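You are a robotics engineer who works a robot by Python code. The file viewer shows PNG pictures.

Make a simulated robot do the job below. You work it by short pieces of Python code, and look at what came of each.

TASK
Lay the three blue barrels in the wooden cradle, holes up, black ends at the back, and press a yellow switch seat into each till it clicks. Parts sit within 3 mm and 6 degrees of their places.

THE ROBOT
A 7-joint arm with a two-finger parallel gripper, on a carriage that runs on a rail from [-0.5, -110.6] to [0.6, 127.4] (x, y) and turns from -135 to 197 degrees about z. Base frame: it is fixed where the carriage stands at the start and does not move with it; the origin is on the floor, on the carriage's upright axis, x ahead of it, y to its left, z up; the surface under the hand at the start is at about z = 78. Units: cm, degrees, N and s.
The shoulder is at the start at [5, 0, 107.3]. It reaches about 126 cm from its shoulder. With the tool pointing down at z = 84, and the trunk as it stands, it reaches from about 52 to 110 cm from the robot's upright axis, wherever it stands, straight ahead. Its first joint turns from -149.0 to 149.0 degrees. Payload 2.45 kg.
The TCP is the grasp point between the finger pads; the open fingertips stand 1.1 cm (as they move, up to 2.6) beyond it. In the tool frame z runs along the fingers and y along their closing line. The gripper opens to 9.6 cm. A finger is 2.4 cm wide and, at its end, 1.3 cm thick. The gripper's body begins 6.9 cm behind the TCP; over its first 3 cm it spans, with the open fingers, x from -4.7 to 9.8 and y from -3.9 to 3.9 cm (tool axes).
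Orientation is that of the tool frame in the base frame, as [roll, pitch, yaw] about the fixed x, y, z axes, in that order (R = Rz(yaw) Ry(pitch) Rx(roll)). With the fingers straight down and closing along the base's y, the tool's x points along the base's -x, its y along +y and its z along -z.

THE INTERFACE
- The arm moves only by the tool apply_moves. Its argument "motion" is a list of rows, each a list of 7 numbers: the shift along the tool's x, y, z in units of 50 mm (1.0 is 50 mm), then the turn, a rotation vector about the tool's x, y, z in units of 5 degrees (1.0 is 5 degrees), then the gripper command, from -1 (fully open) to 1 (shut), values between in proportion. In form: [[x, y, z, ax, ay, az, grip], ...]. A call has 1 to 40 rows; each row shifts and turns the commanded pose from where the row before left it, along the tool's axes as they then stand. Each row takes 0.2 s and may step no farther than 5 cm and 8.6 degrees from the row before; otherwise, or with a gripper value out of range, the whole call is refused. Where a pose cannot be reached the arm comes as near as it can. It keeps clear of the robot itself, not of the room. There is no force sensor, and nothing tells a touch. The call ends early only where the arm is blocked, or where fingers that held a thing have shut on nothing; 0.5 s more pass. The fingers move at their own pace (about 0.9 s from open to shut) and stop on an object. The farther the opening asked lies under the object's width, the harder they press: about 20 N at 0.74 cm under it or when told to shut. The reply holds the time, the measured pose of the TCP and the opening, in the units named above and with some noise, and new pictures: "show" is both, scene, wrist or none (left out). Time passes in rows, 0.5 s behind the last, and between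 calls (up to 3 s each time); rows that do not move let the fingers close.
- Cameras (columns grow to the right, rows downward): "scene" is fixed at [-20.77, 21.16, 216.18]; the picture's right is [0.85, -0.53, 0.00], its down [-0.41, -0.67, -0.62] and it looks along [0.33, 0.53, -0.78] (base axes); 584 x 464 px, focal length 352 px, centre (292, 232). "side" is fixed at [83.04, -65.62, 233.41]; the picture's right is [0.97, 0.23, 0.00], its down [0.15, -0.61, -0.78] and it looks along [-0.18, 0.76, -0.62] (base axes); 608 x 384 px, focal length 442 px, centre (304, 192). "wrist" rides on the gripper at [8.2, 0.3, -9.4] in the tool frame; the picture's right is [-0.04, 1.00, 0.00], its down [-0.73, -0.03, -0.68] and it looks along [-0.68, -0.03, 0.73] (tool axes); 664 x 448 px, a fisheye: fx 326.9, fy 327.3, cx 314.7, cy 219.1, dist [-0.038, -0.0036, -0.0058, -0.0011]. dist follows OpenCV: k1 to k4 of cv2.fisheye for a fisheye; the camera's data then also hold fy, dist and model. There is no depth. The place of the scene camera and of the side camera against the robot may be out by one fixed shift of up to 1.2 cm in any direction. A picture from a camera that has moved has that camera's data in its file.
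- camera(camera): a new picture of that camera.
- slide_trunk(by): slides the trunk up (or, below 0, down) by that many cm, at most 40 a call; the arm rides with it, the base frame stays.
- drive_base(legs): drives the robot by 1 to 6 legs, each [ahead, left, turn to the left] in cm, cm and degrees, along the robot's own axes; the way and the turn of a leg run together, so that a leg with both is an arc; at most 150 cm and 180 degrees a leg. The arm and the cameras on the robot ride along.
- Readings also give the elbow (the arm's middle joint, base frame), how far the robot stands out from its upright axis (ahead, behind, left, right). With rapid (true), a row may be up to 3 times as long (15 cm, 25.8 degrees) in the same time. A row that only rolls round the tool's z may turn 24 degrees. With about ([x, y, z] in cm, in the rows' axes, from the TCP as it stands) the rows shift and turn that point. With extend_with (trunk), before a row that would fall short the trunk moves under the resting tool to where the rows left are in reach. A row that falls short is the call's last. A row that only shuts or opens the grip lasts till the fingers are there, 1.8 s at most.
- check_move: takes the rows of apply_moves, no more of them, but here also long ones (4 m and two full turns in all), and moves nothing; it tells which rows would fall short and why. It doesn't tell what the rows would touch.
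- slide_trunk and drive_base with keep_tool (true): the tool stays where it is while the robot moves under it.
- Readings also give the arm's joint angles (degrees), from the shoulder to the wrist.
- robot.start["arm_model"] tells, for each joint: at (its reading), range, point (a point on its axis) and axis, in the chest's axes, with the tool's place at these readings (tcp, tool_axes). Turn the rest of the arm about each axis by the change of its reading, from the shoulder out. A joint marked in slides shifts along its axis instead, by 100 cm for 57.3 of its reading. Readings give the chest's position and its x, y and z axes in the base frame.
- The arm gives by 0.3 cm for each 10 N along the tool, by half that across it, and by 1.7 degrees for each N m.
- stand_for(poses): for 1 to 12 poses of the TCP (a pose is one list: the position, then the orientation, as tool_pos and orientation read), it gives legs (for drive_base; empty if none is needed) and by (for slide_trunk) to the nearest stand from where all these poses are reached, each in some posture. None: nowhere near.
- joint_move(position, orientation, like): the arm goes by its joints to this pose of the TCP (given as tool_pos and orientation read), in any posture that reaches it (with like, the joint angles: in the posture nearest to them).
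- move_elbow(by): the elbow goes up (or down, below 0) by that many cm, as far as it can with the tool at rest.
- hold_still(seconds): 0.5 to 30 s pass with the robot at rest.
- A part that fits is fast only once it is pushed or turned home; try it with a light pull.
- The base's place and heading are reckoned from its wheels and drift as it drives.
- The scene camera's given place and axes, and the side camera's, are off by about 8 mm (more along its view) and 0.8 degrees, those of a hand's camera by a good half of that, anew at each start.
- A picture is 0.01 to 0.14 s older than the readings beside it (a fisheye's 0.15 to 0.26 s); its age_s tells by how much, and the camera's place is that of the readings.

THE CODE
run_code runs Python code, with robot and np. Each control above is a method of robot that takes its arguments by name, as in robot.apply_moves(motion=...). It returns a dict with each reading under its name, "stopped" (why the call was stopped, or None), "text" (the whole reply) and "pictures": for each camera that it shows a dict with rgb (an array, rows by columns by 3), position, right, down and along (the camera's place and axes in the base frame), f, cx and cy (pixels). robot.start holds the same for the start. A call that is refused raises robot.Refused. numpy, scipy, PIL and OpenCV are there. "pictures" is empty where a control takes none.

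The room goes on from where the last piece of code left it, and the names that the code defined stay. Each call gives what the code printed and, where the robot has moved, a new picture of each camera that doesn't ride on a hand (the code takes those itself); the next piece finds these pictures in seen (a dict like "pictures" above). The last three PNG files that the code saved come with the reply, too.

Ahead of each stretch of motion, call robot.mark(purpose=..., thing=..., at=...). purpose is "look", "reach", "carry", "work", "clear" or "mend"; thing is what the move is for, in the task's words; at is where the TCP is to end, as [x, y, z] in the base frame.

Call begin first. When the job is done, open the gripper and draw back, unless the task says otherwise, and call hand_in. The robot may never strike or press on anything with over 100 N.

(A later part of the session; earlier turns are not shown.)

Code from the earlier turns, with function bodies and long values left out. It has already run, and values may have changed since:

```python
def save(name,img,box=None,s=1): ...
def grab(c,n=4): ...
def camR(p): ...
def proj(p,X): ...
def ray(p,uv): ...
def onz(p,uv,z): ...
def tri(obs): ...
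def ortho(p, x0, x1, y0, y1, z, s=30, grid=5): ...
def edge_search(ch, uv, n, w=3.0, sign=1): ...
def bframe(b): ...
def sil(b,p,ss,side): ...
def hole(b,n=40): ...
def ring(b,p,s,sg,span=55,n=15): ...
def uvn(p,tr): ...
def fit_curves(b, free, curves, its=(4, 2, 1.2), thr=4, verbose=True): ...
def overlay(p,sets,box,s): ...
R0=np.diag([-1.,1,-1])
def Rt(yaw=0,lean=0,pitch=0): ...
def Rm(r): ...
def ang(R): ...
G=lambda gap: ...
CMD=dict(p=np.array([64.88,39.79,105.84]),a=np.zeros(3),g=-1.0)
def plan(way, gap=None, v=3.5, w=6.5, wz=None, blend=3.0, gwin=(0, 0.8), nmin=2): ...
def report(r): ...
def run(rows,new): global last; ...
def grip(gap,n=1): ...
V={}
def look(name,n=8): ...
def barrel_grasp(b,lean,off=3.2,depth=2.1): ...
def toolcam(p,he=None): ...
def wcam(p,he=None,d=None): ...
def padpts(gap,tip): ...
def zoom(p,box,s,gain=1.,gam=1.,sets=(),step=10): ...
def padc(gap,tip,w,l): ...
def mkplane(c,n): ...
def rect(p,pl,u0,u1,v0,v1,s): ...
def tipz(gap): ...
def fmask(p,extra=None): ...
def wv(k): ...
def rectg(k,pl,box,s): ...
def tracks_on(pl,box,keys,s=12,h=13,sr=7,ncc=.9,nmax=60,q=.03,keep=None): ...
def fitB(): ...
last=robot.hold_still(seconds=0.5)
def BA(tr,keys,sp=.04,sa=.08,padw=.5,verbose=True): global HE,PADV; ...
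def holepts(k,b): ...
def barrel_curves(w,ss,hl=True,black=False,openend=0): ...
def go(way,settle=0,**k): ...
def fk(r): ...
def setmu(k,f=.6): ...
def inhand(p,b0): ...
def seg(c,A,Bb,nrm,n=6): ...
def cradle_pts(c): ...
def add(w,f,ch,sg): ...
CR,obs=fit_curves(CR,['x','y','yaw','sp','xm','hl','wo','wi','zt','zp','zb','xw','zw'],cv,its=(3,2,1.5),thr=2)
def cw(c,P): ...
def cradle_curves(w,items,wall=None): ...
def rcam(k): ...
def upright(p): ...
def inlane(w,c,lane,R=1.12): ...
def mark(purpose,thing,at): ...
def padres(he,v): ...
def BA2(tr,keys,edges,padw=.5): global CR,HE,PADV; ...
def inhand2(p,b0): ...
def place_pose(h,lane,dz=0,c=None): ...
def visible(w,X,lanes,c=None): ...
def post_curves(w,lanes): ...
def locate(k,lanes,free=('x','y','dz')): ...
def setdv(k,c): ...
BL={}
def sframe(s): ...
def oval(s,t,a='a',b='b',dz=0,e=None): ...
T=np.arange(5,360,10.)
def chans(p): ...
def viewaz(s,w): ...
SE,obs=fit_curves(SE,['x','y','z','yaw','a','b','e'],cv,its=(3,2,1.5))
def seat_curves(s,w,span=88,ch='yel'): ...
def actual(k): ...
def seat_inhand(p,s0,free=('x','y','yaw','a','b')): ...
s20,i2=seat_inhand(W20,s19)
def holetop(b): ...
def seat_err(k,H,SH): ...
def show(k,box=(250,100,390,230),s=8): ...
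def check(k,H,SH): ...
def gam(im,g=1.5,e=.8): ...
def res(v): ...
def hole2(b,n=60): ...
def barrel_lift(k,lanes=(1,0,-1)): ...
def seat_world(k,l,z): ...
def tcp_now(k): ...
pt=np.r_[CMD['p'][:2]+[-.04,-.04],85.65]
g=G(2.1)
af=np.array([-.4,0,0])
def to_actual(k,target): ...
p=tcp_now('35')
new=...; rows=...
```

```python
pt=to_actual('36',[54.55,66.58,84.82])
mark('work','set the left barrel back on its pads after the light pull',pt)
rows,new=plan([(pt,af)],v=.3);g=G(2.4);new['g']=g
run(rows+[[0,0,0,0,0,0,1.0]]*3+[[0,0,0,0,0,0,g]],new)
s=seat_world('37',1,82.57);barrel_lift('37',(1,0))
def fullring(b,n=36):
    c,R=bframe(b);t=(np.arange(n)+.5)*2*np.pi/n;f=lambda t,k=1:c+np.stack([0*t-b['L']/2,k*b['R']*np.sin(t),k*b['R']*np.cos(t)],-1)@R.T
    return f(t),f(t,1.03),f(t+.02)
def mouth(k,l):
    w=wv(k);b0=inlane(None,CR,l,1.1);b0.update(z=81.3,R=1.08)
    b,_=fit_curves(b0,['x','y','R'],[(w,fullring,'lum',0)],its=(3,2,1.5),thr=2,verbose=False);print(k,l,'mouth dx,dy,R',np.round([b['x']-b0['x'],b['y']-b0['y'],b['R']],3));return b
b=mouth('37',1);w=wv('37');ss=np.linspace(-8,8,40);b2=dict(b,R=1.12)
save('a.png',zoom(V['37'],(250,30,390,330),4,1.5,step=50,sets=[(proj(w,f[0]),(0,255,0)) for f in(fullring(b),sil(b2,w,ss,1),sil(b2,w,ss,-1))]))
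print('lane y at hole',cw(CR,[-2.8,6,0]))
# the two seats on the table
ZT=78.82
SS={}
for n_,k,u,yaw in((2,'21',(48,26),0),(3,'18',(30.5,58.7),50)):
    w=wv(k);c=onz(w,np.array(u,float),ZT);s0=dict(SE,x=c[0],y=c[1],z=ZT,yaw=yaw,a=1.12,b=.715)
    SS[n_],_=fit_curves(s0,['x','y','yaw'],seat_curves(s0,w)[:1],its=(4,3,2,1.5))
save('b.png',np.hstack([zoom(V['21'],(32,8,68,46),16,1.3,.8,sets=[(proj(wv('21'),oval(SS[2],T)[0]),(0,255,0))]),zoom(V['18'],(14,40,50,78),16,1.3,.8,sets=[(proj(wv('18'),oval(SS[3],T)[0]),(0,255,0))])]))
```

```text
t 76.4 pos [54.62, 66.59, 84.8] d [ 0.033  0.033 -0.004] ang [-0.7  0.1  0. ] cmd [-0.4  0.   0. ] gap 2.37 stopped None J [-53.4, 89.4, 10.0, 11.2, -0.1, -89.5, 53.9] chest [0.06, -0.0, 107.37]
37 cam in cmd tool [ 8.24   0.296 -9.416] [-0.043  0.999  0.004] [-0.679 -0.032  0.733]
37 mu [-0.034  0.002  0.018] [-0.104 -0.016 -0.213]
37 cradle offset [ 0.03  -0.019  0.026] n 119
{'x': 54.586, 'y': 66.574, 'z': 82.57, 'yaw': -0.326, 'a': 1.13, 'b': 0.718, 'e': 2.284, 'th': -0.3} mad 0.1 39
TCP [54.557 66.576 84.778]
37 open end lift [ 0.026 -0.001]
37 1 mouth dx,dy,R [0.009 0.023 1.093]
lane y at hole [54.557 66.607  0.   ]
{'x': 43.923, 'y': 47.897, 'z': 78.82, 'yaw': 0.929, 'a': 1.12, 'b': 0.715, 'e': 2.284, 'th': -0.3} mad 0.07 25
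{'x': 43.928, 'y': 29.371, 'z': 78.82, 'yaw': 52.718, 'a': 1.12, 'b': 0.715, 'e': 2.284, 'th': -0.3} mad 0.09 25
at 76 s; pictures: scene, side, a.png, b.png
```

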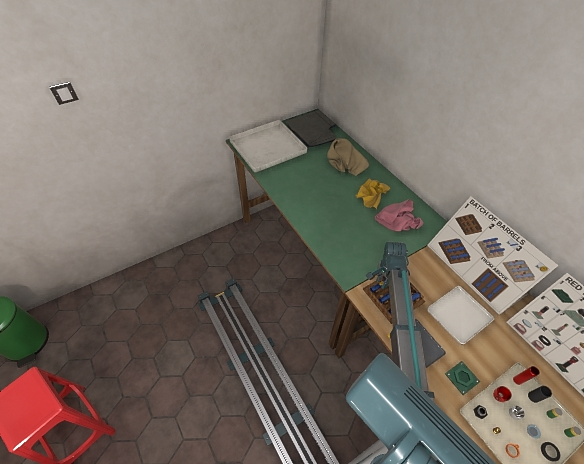

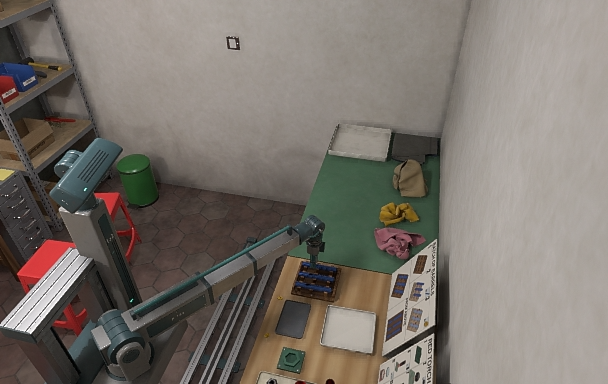

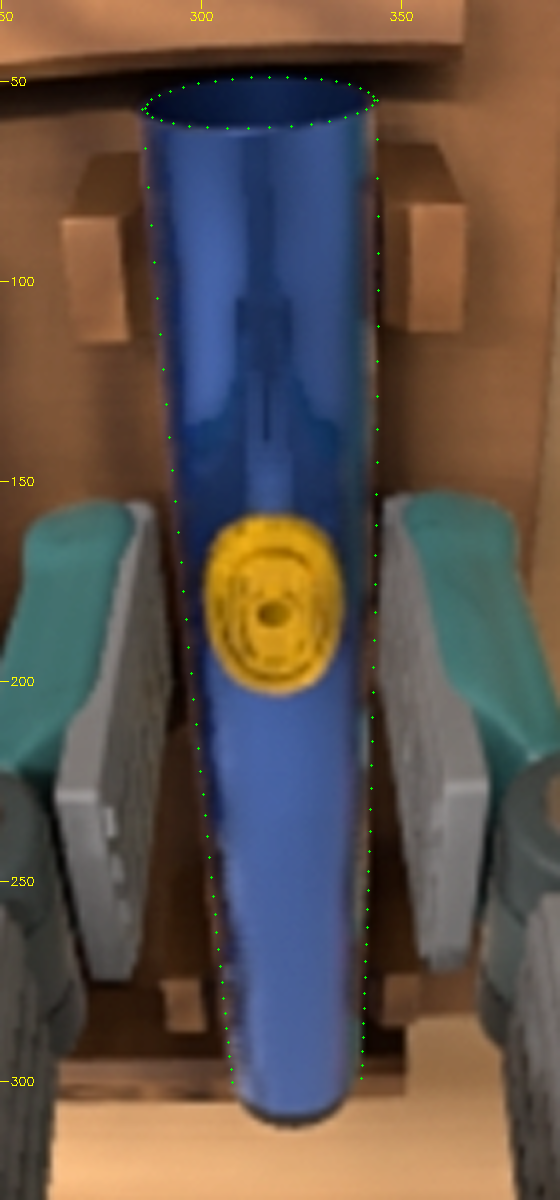

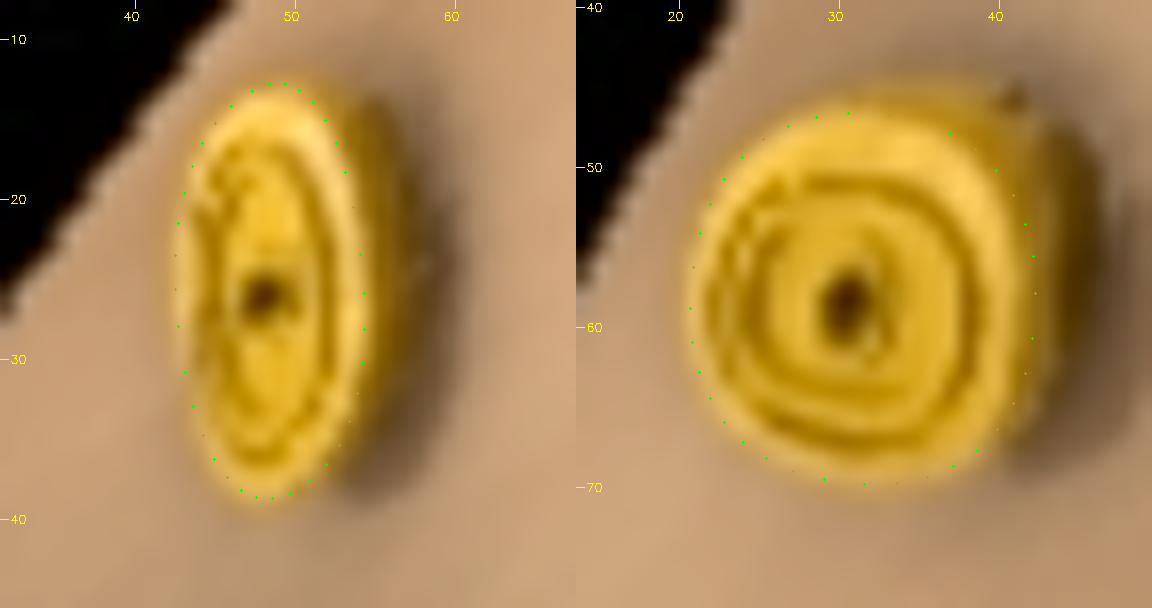

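```python
up=CMD['p']+[0,0,2.5]
mark('clear','yellow switch seat in the left barrel',up)
go([(up,af)],v=2)
s=SS[2];ag=np.array([s['yaw'],0,0]);pg=np.array([s['x']+.06,s['y'],s['z']+2.25])
mark('reach','yellow switch seat (on the table, left)',pg)
go([(np.r_[pg[:2],up[2]],ag),(pg+[0,0,1.6],ag)],blend=4,v=3,settle=3)
p=look('38');w,c=locate('38',(-1,0,1));setdv('38',c);w=wv('38')
s,_=fit_curves(s,['x','y'],seat_curves(s,w),its=(8,4,2))
s,_=fit_curves(s,['x','y','z','yaw'],seat_curves(s,w)+seat_curves(s,wv('21'))[:1],its=(3,2,1.5));SS[2]=s
fit_curves(s,['x','y','a','b','yaw'],seat_curves(s,w),its=(3,2,1.5))
save('a.png',p['rgb'],None,2);save('b.png',zoom(p,(270,110,370,210),9,1.2,1,sets=[(proj(w,oval(s,T)[0]),(0,255,0))]))
```

```text
t 77.6 pos [54.49, 66.57, 87.23] d [-0.097  0.013 -0.074] ang [-0.7  0.1  0. ] cmd [-0.4  0.   0. ] gap 2.37 stopped None J [-53.3, 91.1, 10.0, 11.2, -0.1, -91.1, 53.9] chest [0.06, -0.0, 107.37]
t 80.5 pos [44.11, 47.82, 82.85] d [ 0.127 -0.077  0.18 ] ang [ 0.8 -0.1 -0.2] cmd [0.929 0.    0.   ] gap 2.37 stopped None J [-50.9, 87.3, 4.0, 5.1, -0.1, -87.1, 49.9] chest [0.06, -0.0, 107.37]
38 cam in cmd tool [ 8.27   0.257 -9.46 ] [-0.04   0.999 -0.002] [-0.681 -0.026  0.732]
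38 mu [ 0.058 -0.     0.132] [ 0.241 -0.167 -0.048]
38 cradle offset [ 0.018 -0.03  -0.074] n 90
{'x': 43.79, 'y': 47.778, 'z': 78.82, 'yaw': 0.929, 'a': 1.12, 'b': 0.715, 'e': 2.284, 'th': -0.3} mad 0.3 39
{'x': 43.885, 'y': 47.779, 'z': 78.689, 'yaw': -1.929, 'a': 1.12, 'b': 0.715, 'e': 2.284, 'th': -0.3} mad 0.2 64
{'x': 43.896, 'y': 47.783, 'z': 78.689, 'yaw': -1.547, 'a': 1.097, 'b': 0.706, 'e': 2.284, 'th': -0.3} mad 0.11 39
at 81 s; pictures: scene, side, a.png, b.png
```

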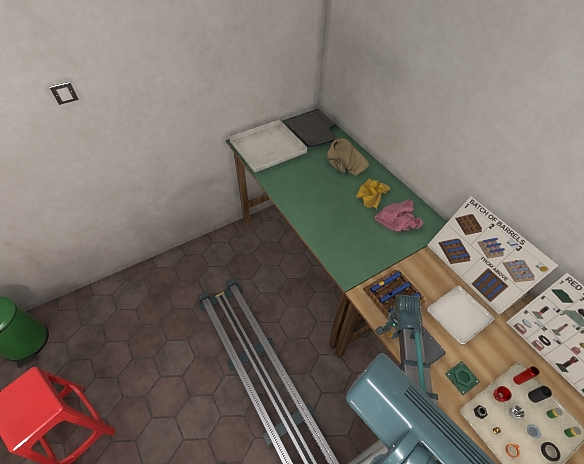

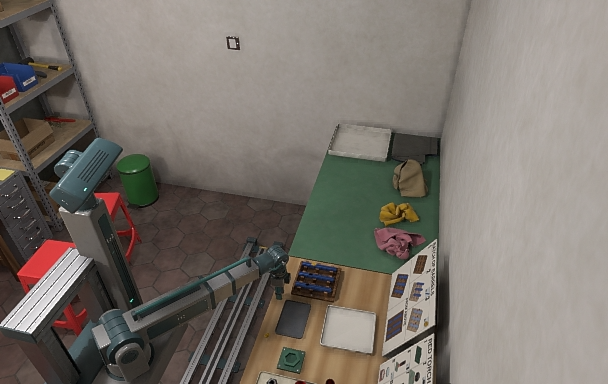

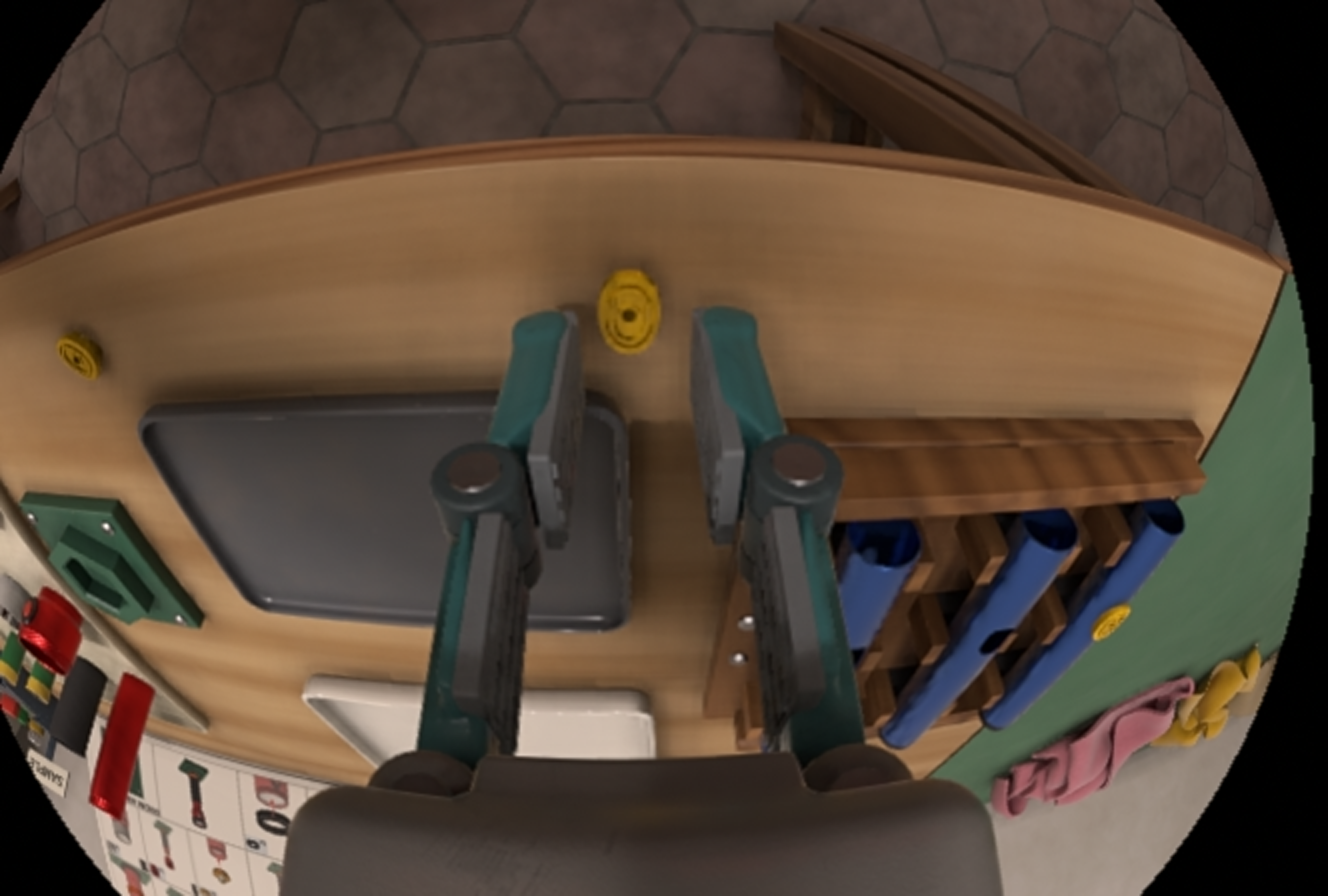

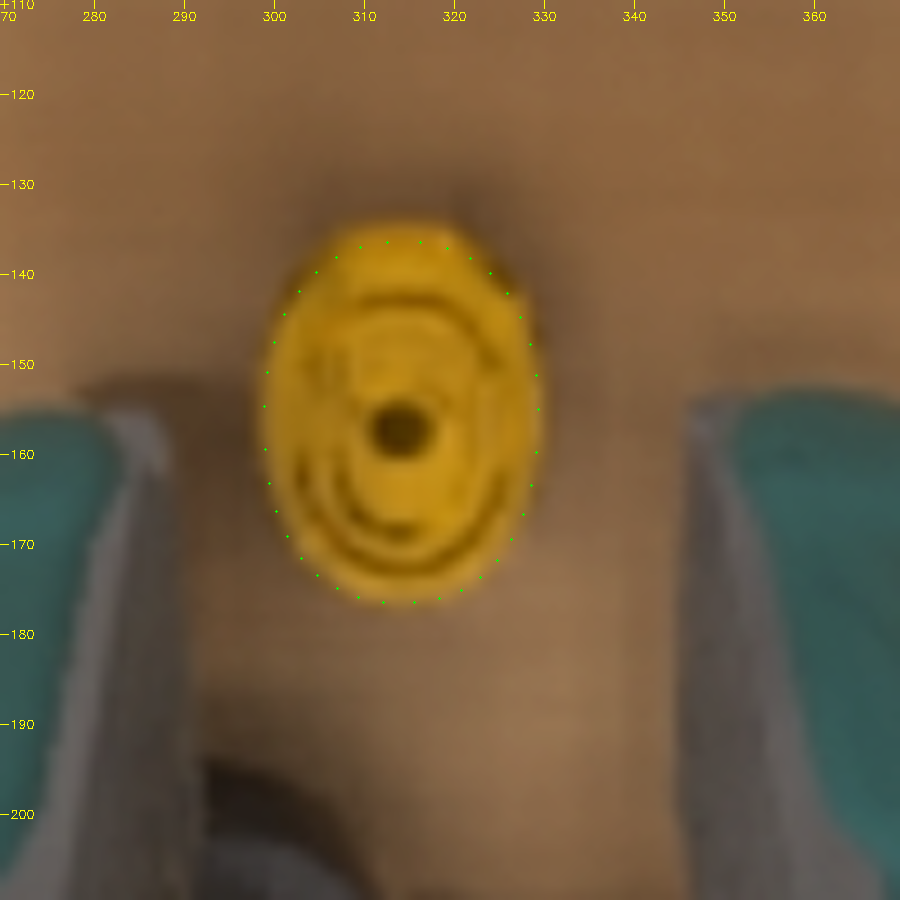

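```python
s3,_=fit_curves(SS[3],['x','y','z','yaw'],seat_curves(SS[3],wv('38'))[:1]+seat_curves(SS[3],wv('18'))[:1],its=(4,3,2,1.5));SS[3]=s3
s=SS[2];ag=np.array([-1.6,0,0])
go([(to_actual('38',[s['x'],s['y'],s['z']+2.22]),ag)],v=.8,settle=3)
p=look('39');w,c=locate('39',(-1,0,1));setdv('39',c);w=wv('39')
s_,_=fit_curves(s,['x','y','yaw','a','b'],seat_curves(s,w),its=(4,2,1.5))
pa,R=actual('39');st=R.T@(sframe(s_)[0]-pa);print('seat in tool',st)
save('b.png',zoom(p,(270,130,370,230),9,1.2,1,sets=[(proj(w,oval(s_,T)[0]),(0,255,0))]))
```

```text
{'x': 43.846, 'y': 29.061, 'z': 78.572, 'yaw': 52.812, 'a': 1.12, 'b': 0.715, 'e': 2.284, 'th': -0.3} mad 0.12 50
t 82.2 pos [43.88, 47.66, 80.85] d [-0.024 -0.089  0.014] ang [-1.6  0.3  0.1] cmd [-1.6  0.   0. ] gap 2.37 stopped None J [-50.9, 85.6, 4.0, 5.1, -0.1, -85.9, 52.4] chest [0.06, -0.0, 107.37]
39 cam in cmd tool [ 8.165  0.283 -9.454] [-0.039  0.999  0.006] [-0.678 -0.031  0.735]
39 mu [-0.012 -0.041  0.061] [-0.222  0.113  0.03 ]
39 cradle offset [ 0.143  0.059 -0.084] n 84
{'x': 43.83, 'y': 47.719, 'z': 78.689, 'yaw': 0.163, 'a': 1.122, 'b': 0.709, 'e': 2.284, 'th': -0.3} mad 0.11 39
seat in tool [-0.073  0.039  2.23 ]
at 82 s; pictures: scene, side, b.png
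```

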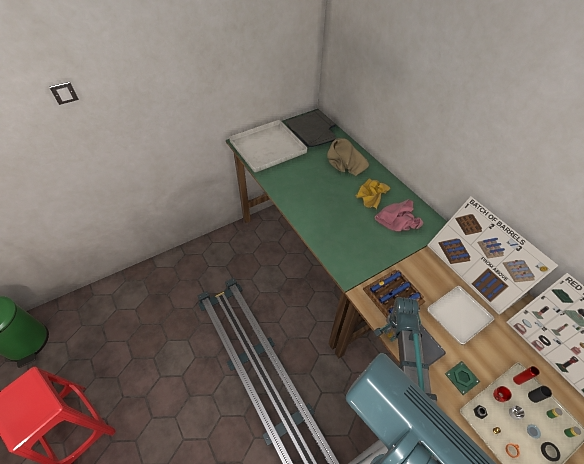

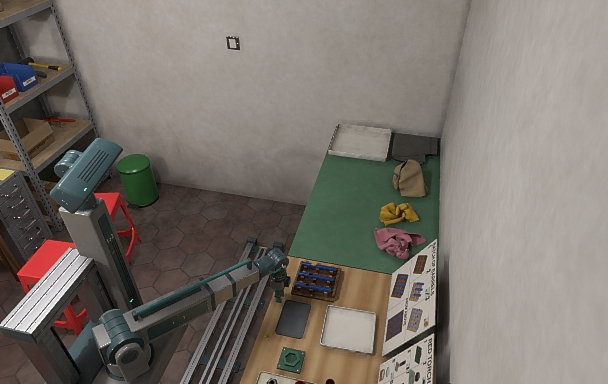

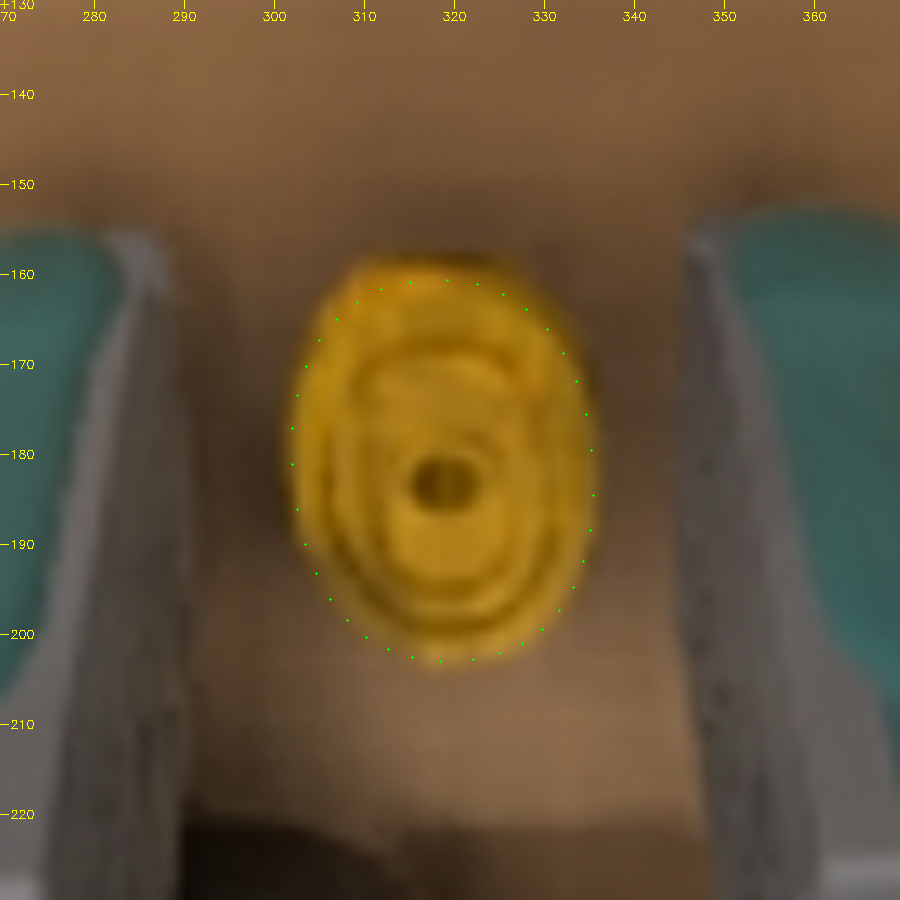

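```python
run([[0,0,0,0,0,0,1.0]],dict(g=1.0))
p=look('40');SH,i1=seat_inhand(p,dict(s20,z=-st[2]))
assert 1.35<last['finger_gap']<1.6
H=np.array([54.52,60.615,82.38]);af=np.array([-.6,0,0])
ph=H+[0,0,.2]-(Rt(*af)@R0)@sframe(SH)[0]+[.08,0,0]
mark('carry','yellow switch seat to the hole of the middle barrel',ph+[0,0,.33])
p0=CMD['p'].copy()
go([(np.r_[p0[:2],ph[2]+3.5],CMD['a']),(ph+[0,0,3.5],af),(ph+[0,0,1.2],af)],blend=3,v=2.2,settle=3)
e,s=check('41',H,SH)
def hole_near(k,l):
    w=wv(k);b0=dict(BL[l],hl=.9,hw=.548,e=3.25,z=81.29)
    u=proj(w,hole2(b0,120)[0]);keep=(u[:,1]<156)
    f=lambda b:tuple(x[keep] for x in hole2(b,120))
    b,_=fit_curves(b0,['x','roll'],[(w,f,'b',1)],its=(3,2,1.5),verbose=False);print('hole',holetop(b),'n',keep.sum());return holetop(b)
hole_near('21',1);hole_near('22',1);hn=hole_near('41',0);mouth('41',0)
save('a.png',show('41'))
```

```text
t 83.0 pos [43.89, 47.67, 80.86] d [-0.014 -0.079  0.024] ang [-1.5 -0.1 -0.2] cmd [-1.6  0.   0. ] gap 1.49 stopped None J [-50.8, 85.6, 3.9, 5.1, -0.1, -85.4, 52.4] chest [0.06, -0.0, 107.37]
40 cam in cmd tool [ 8.095  0.305 -9.444] [-0.038  0.999 -0.003] [-0.681 -0.024  0.732]
{'x': 0.054, 'y': -0.01, 'z': -2.23, 'yaw': 1.049, 'a': 1.106, 'b': 0.698, 'e': 2.284, 'th': -0.3} mad 0.2 39
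t 86.5 pos [54.52, 60.71, 86.1] d [-0.026  0.085  0.09 ] ang [-0.6 -0.  -0.1] cmd [-0.6  0.   0. ] gap 1.49 stopped None J [-50.8, 90.3, 8.7, 9.8, -0.1, -90.3, 51.3] chest [0.06, -0.0, 107.37]
41 cam in cmd tool [ 8.251  0.398 -9.44 ] [-0.038  0.999  0.001] [-0.68  -0.027  0.733]
41 mu [-0.031  0.072  0.086] [ 0.016 -0.051  0.065]
41 cradle offset [ 0.068 -0.054 -0.107] n 89
41 seat minus home [0.015 0.055 1.307] ang [-0.535 -0.017 -0.051]
{'x': 0.002, 'y': -0.005, 'z': -2.23, 'yaw': 0.97, 'a': 1.156, 'b': 0.683, 'e': 2.284, 'th': -0.3} mad 0.12 39
hole [54.596 66.585 82.41 ] n 107
hole [54.599 66.597 82.41 ] n 27
hole [54.512 60.607 82.41 ] n 47
41 0 mouth dx,dy,R [-0.06   0.002  1.107]
at 87 s; pictures: scene, side, a.png
```

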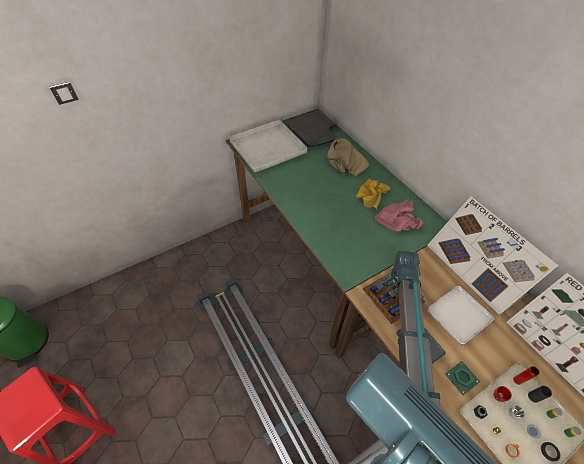

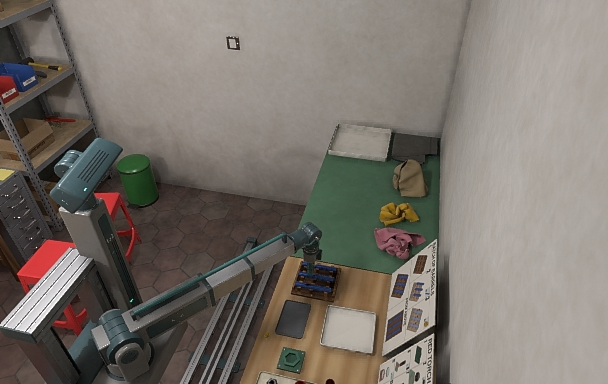

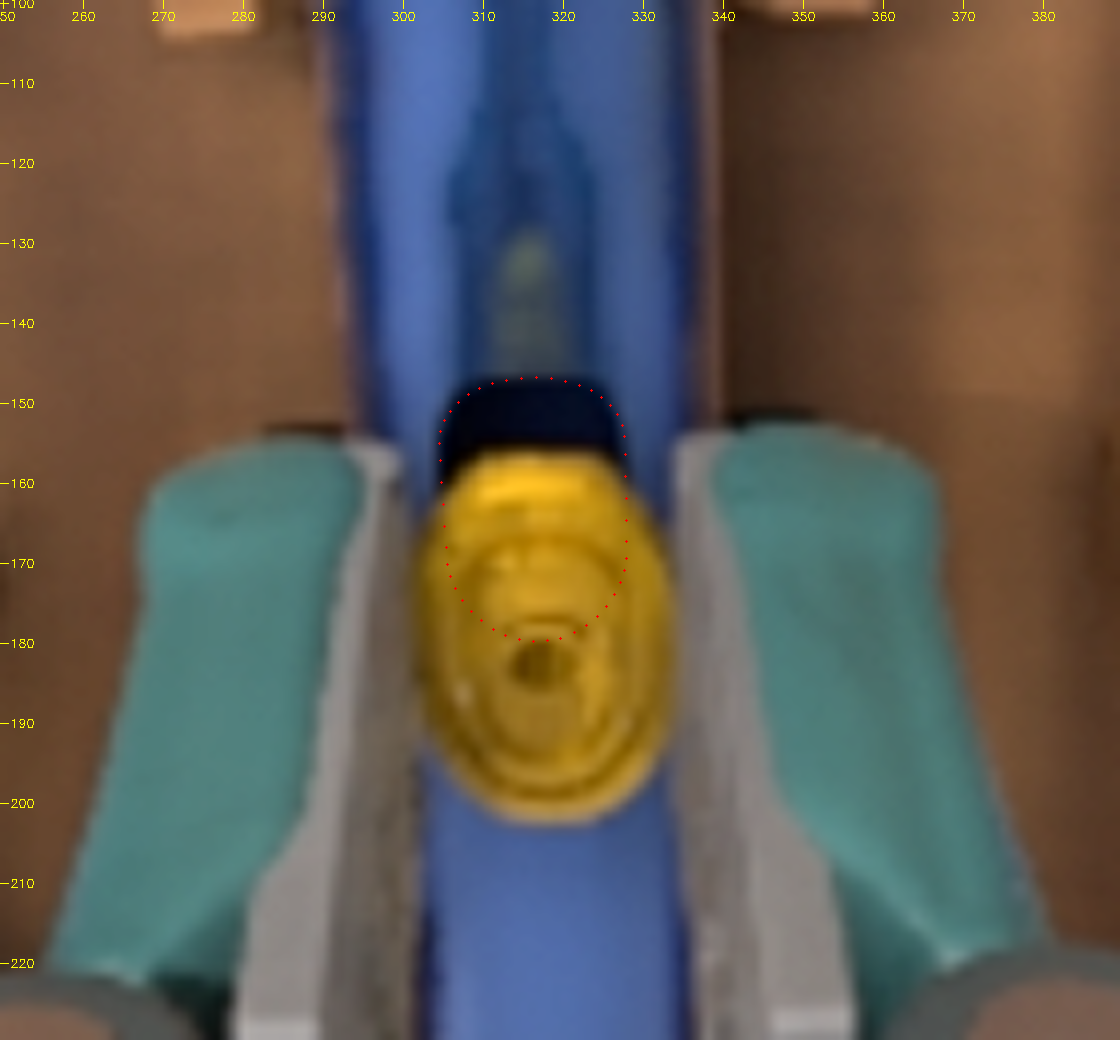

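```python
SH.update(x=.045,y=-.008);H=np.array([54.52,60.607,82.38]);e=seat_err('41',H,SH);af=np.array([-1.0,0,0])
go([(CMD['p']-e+[.015,0,.22],af)],v=.35,settle=2)
e,s=check('42',H,SH)
save('a.png',show('42'))
```

```text
41 seat minus home [0.006 0.065 1.307] ang [-0.535 -0.017 -0.051]
t 88.1 pos [54.47, 60.56, 85.14] d [-0.085 -0.001  0.217] ang [-1.1  0.  -0.1] cmd [-1.  0.  0.] gap 1.49 stopped None J [-50.8, 89.6, 8.7, 9.8, -0.1, -89.5, 51.8] chest [0.04, -0.02, 107.37]
42 cam in cmd tool [ 8.202  0.326 -9.717] [-0.041  0.999  0.001] [-0.679 -0.028  0.734]
42 mu [-0.03   0.046  0.264] [ 0.058  0.031 -0.052]
42 cradle offset [ 0.118 -0.035 -0.339] n 79
42 seat minus home [-0.039 -0.017  0.453] ang [-1.052 -0.058  0.032]
{'x': 0.017, 'y': -0.005, 'z': -2.23, 'yaw': 0.878, 'a': 1.137, 'b': 0.685, 'e': 2.284, 'th': -0.3} mad 0.09 39
at 88 s; pictures: scene, side, a.png
```

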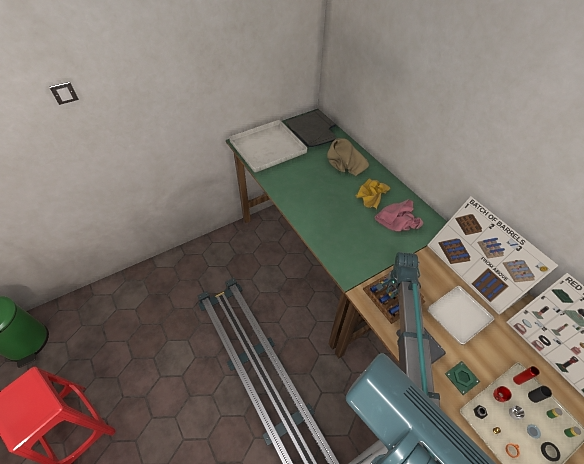

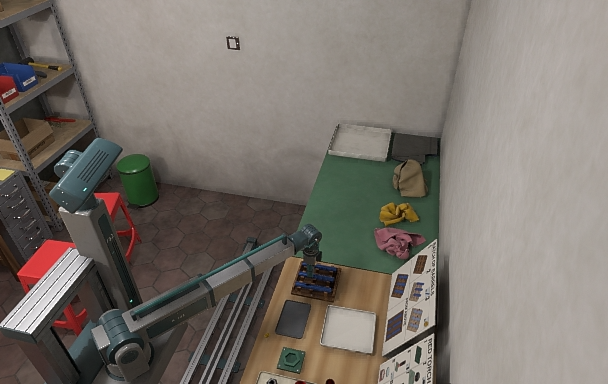

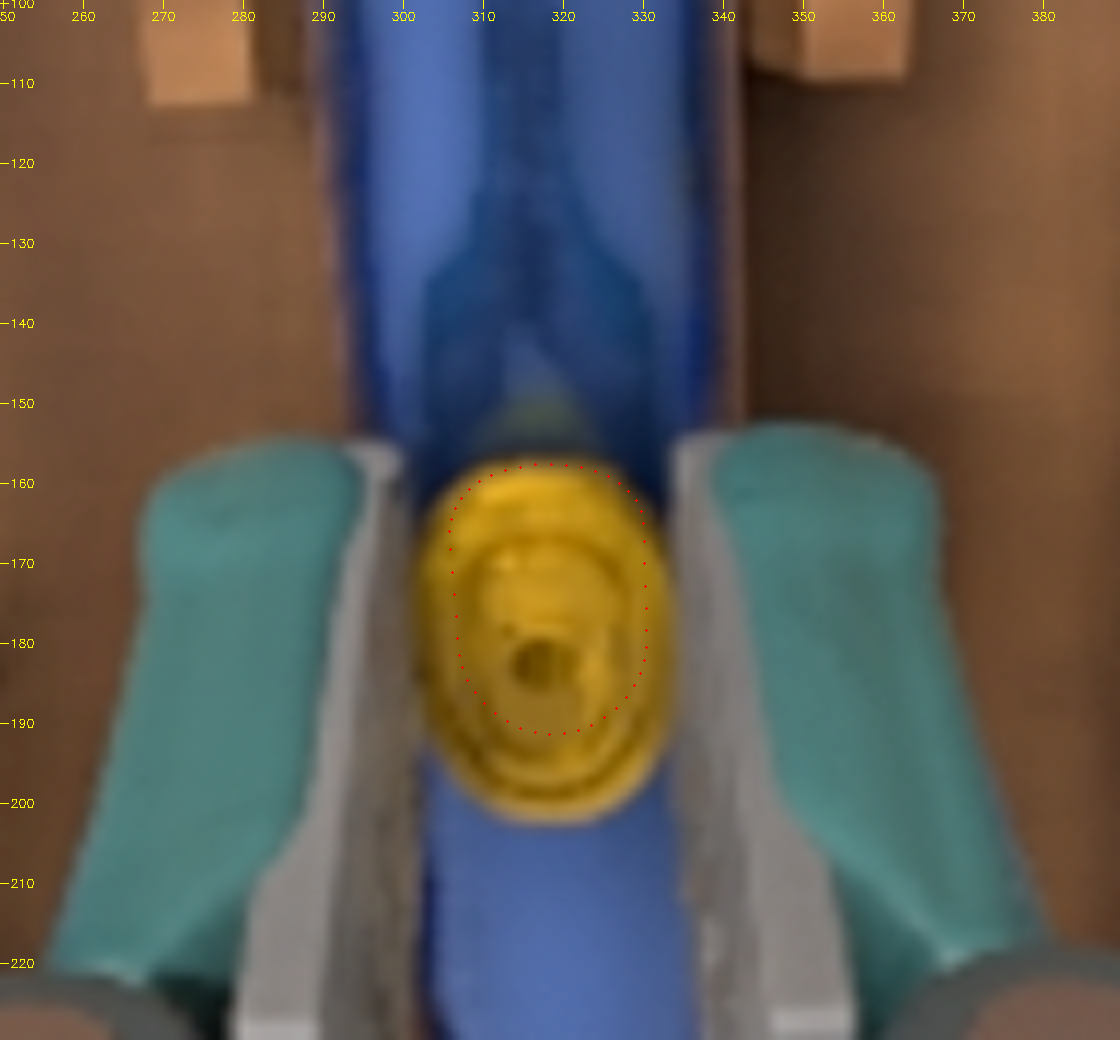

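```python
def seq(*parts):
    # parts: ('go',pos,ang,v) ('grip',g) ('wait',n) -> one call
    keep={k:np.copy(v) for k,v in CMD.items()};rows=[]
    for q in parts:
        if q[0]=='go':
            r,new=plan([(q[1],q[2])],v=q[3],nmin=1);rows+=r;CMD.update(new)
        elif q[0]=='grip': CMD['g']=q[1];rows.append([0,0,0,0,0,0,float(q[1])])
        else: rows+=[[0,0,0,0,0,0,float(CMD['g'])]]*q[1]
    new=dict(CMD);CMD.update(keep);CMD['g']=float(keep['g']);return run(rows,new)
p0=CMD['p'].copy();top=to_actual('42',[H[0],H[1],86.05]);top[2]=85.98
mark('work','press the yellow switch seat into the middle barrel with the shut fingertips',np.r_[top[:2],85.15])
seq(('go',p0+[0,0,.22],af,2),('grip',G(2.1)),('go',top,af,.8),('wait',2))
s=seat_world('43',0,82.95)
save('a.png',show('43'))
```

```text
t 90.2 pos [54.6, 60.54, 86.08] d [-0.038 -0.032  0.1  ] ang [-1.1  0.  -0.1] cmd [-1.  0.  0.] gap 2.06 stopped None J [-50.7, 90.3, 8.7, 9.8, -0.1, -90.2, 51.7] chest [0.06, -0.0, 107.37]
43 cam in cmd tool [ 8.342  0.133 -9.58 ] [-0.042  0.999  0.   ] [-0.679 -0.029  0.733]
43 mu [-0.054 -0.061  0.145] [ 0.098 -0.021 -0.129]
43 cradle offset [ 0.124  0.038 -0.071] n 84
{'x': 54.503, 'y': 60.598, 'z': 82.95, 'yaw': 0.32, 'a': 1.128, 'b': 0.717, 'e': 2.284, 'th': -0.3} mad 0.2 39
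TCP [54.514 60.534 86.051]
at 90 s; pictures: scene, side, a.png
```

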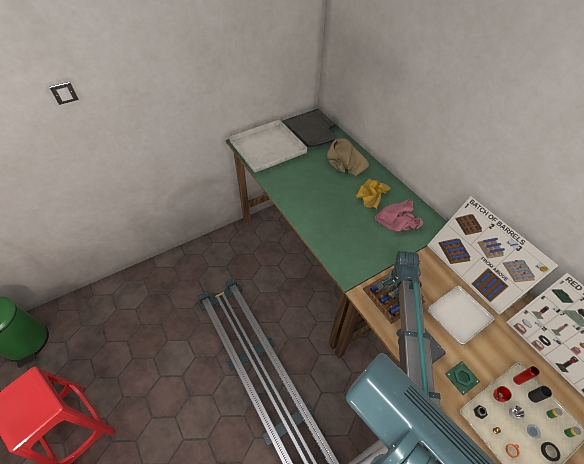

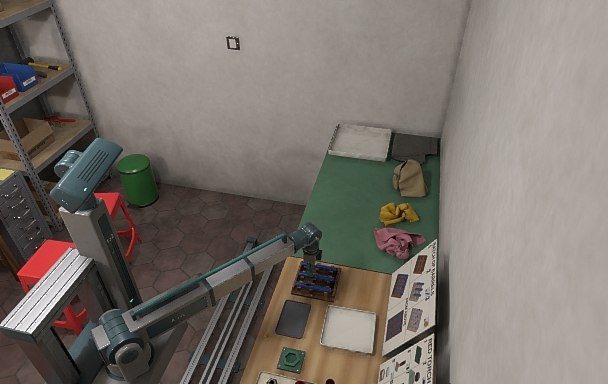

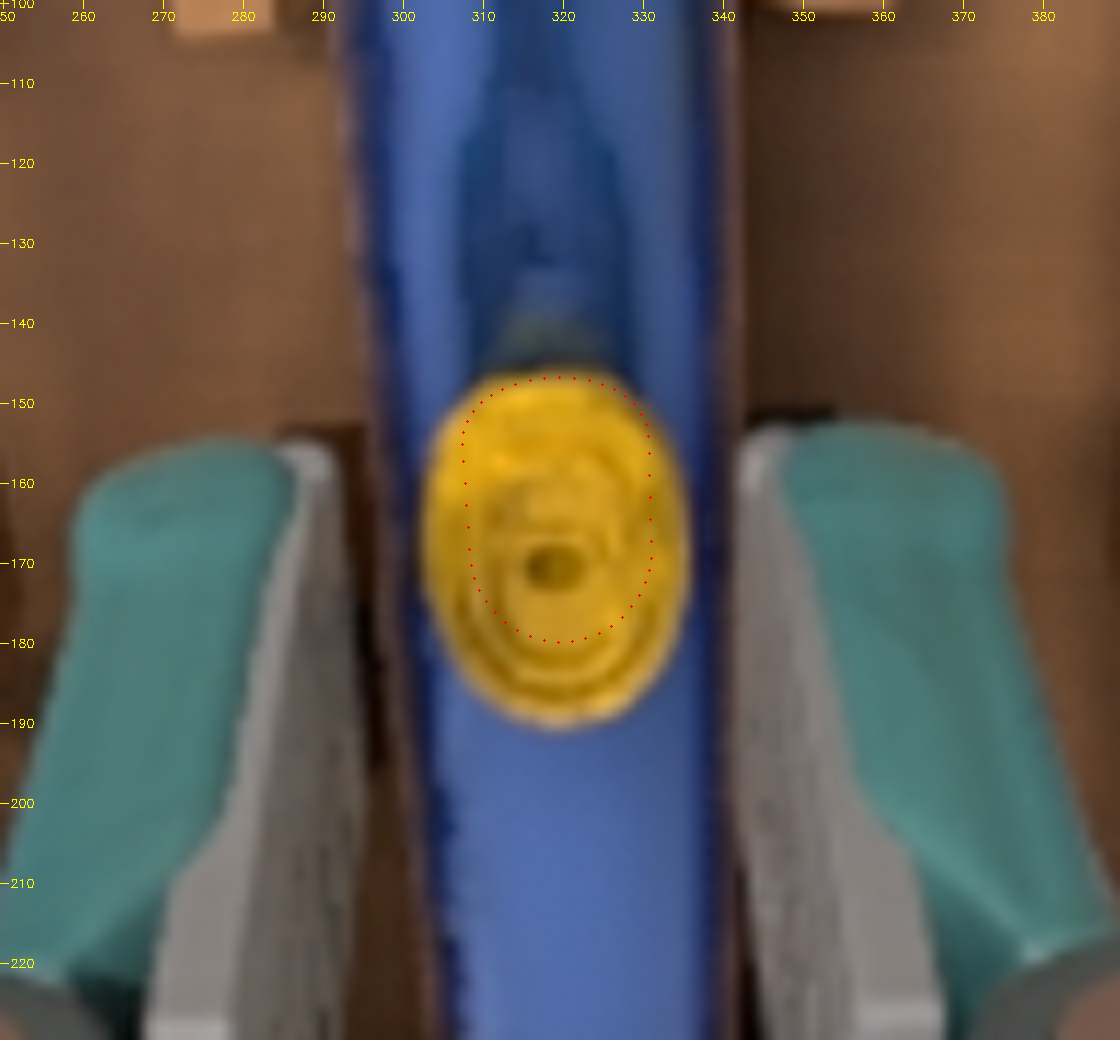

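```python
pt=np.r_[CMD['p'][:2]+[.03,.09],83.6]
seq(('grip',1.0),('go',pt,af,.35),('wait',2))
tcp_now('44')
save('a.png',show('44'))
```

```text
t 93.1 pos [54.61, 60.74, 85.13] d [-0.058  0.078  1.53 ] ang [-1.  -0.2 -0.3] cmd [-1.  0.  0.] gap 0.01 stopped None J [-50.7, 89.4, 8.7, 9.8, 0.0, -89.2, 51.8] chest [-0.19, -0.2, 107.38]
44 cam in cmd tool [  8.331   0.103 -10.93 ] [-0.039  0.999 -0.006] [-0.682 -0.022  0.731]
44 mu [-0.059 -0.032  1.468] [ 0.448 -0.21   0.025]
44 cradle offset [ 0.182  0.086 -1.602] n 104
TCP [54.486 60.576 85.202] give 1.6017345912882592
44 open end lift [-0.095 -0.07 ]
at 93 s; pictures: scene, side, a.png
```

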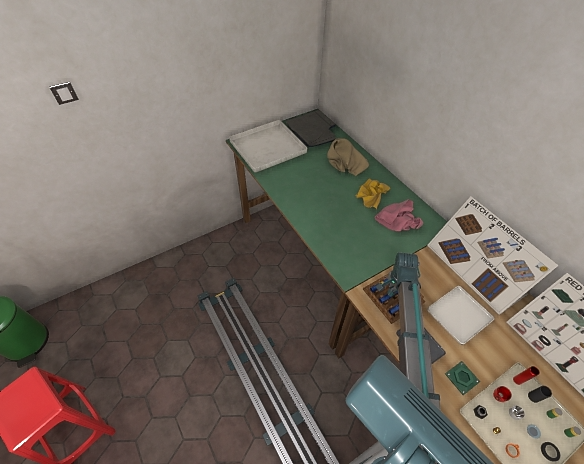

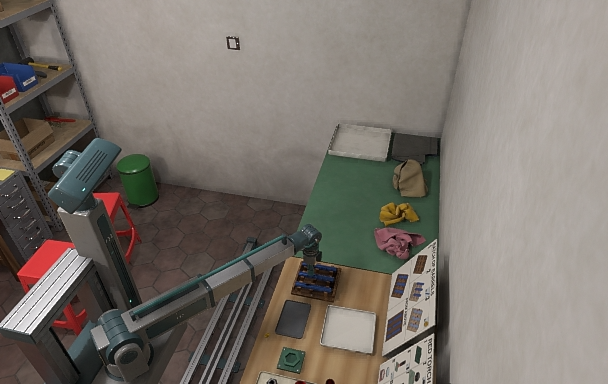

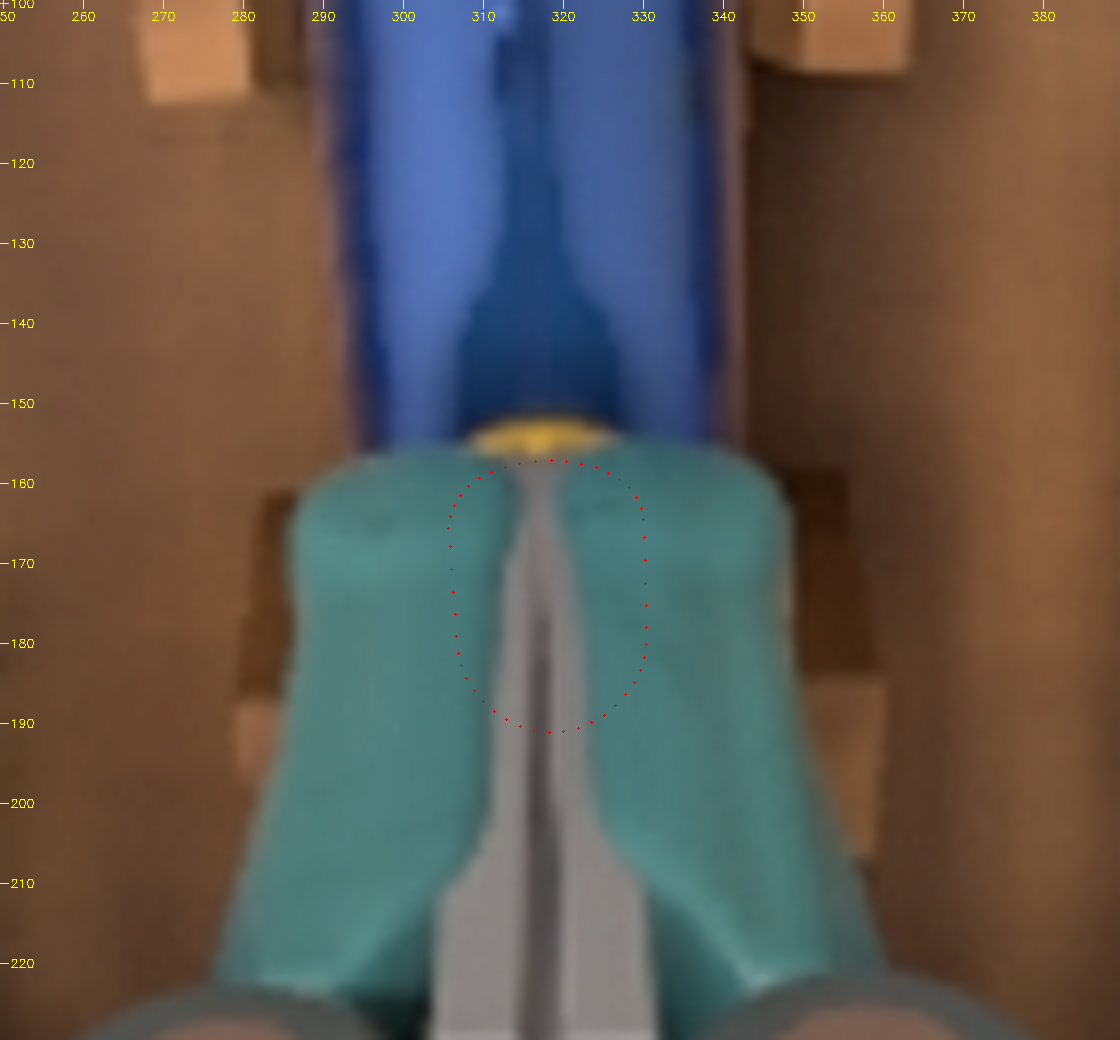

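```python
af=np.array([-.4,0,0]);xy=CMD['p'][:2]+[-.06,-.07]
mark('work','light pull on the yellow switch seat in the middle barrel',np.r_[xy,85.25])
seq(('go',np.r_[xy,85.55],af,.8),('wait',1),('grip',G(2.1)),('go',np.r_[xy,84.84],af,.5),('wait',2))
s=seat_world('45',0,82.60);barrel_lift('45',(1,0));mouth('45',0)
save('a.png',show('45'))
```

```text
t 96.2 pos [54.69, 60.64, 84.84] d [0.082 0.048 0.   ] ang [-0.4  0.2  0. ] cmd [-0.4  0.   0. ] gap 2.07 stopped None J [-50.7, 89.4, 8.8, 9.8, -0.1, -89.6, 51.3] chest [-0.1, 0.07, 107.28]
45 cam in cmd tool [ 8.25   0.331 -9.44 ] [-0.04   0.999  0.004] [-0.678 -0.03   0.735]
45 mu [0.034 0.033 0.001] [-0.104  0.124 -0.032]
45 cradle offset [ 0.143 -0.02  -0.199] n 82
{'x': 54.52, 'y': 60.633, 'z': 82.6, 'yaw': 0.02, 'a': 1.133, 'b': 0.72, 'e': 2.284, 'th': -0.3} mad 0.18 39
TCP [54.465 60.612 85.039]
45 open end lift [-0.156 -0.079]
45 0 mouth dx,dy,R [-0.076  0.021  1.105]
at 96 s; pictures: scene, side, a.png
```

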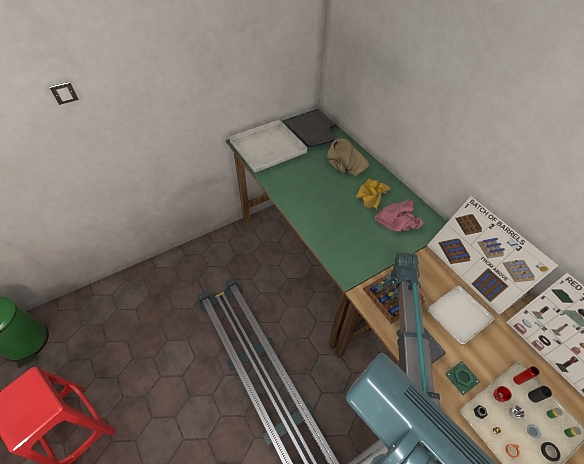

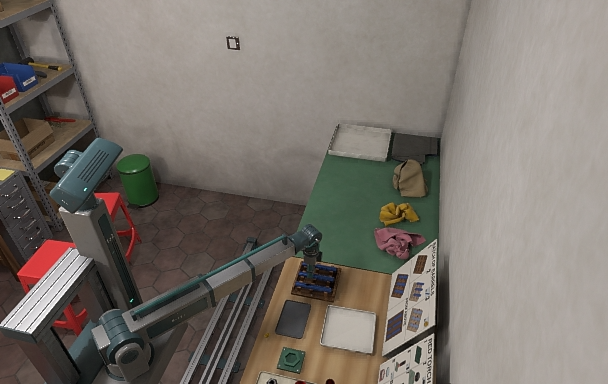

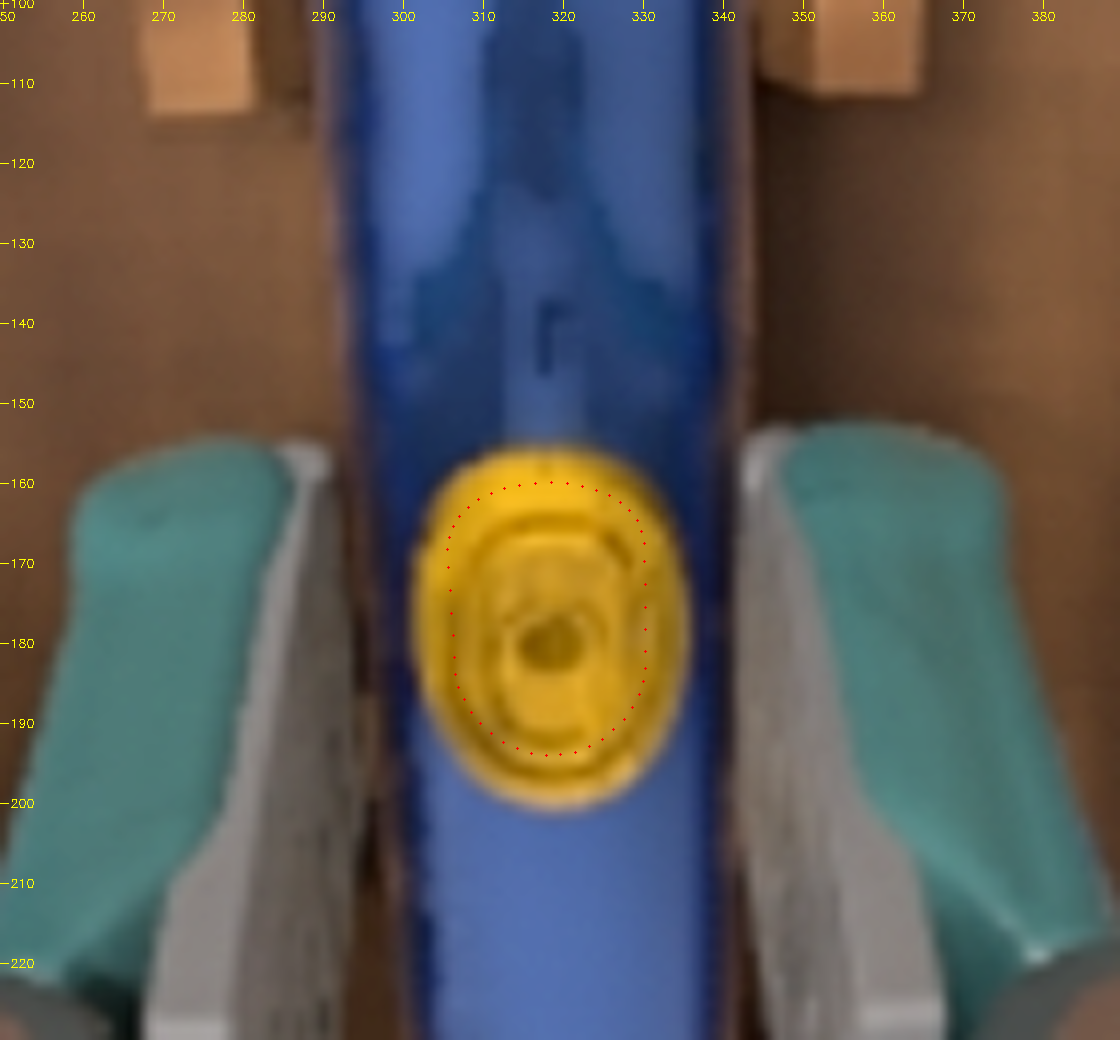

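```python
p0=CMD['p']-[0,0,.13]
seq(('go',p0,af,2),('wait',1),('grip',1.0),('go',p0+[0,0,.4],af,.3),('wait',2))
tcp_now('46')
save('b.png',np.hstack([zoom(V[k],(250,30,390,330),4,1.5,step=50) for k in('45','46')]))
```

```text
t 98.5 pos [54.53, 60.65, 85.09] d [-0.078  0.058 -0.02 ] ang [-0.4  0.2  0. ] cmd [-0.4  0.   0. ] gap 1.48 stopped None J [-50.8, 89.6, 8.8, 9.8, -0.1, -89.8, 51.3] chest [-0.1, 0.07, 107.28]
46 cam in cmd tool [ 8.36  0.31 -9.46] [-0.042  0.999  0.003] [-0.679 -0.03   0.734]
46 mu [-0.091  0.059  0.002] [-0.033  0.015 -0.119]
46 cradle offset [ 0.179 -0.025 -0.046] n 84
TCP [54.429 60.617 85.156] give 0.04627171389674977
46 open end lift [-0.079  0.109]
at 99 s; pictures: scene, side, b.png
```

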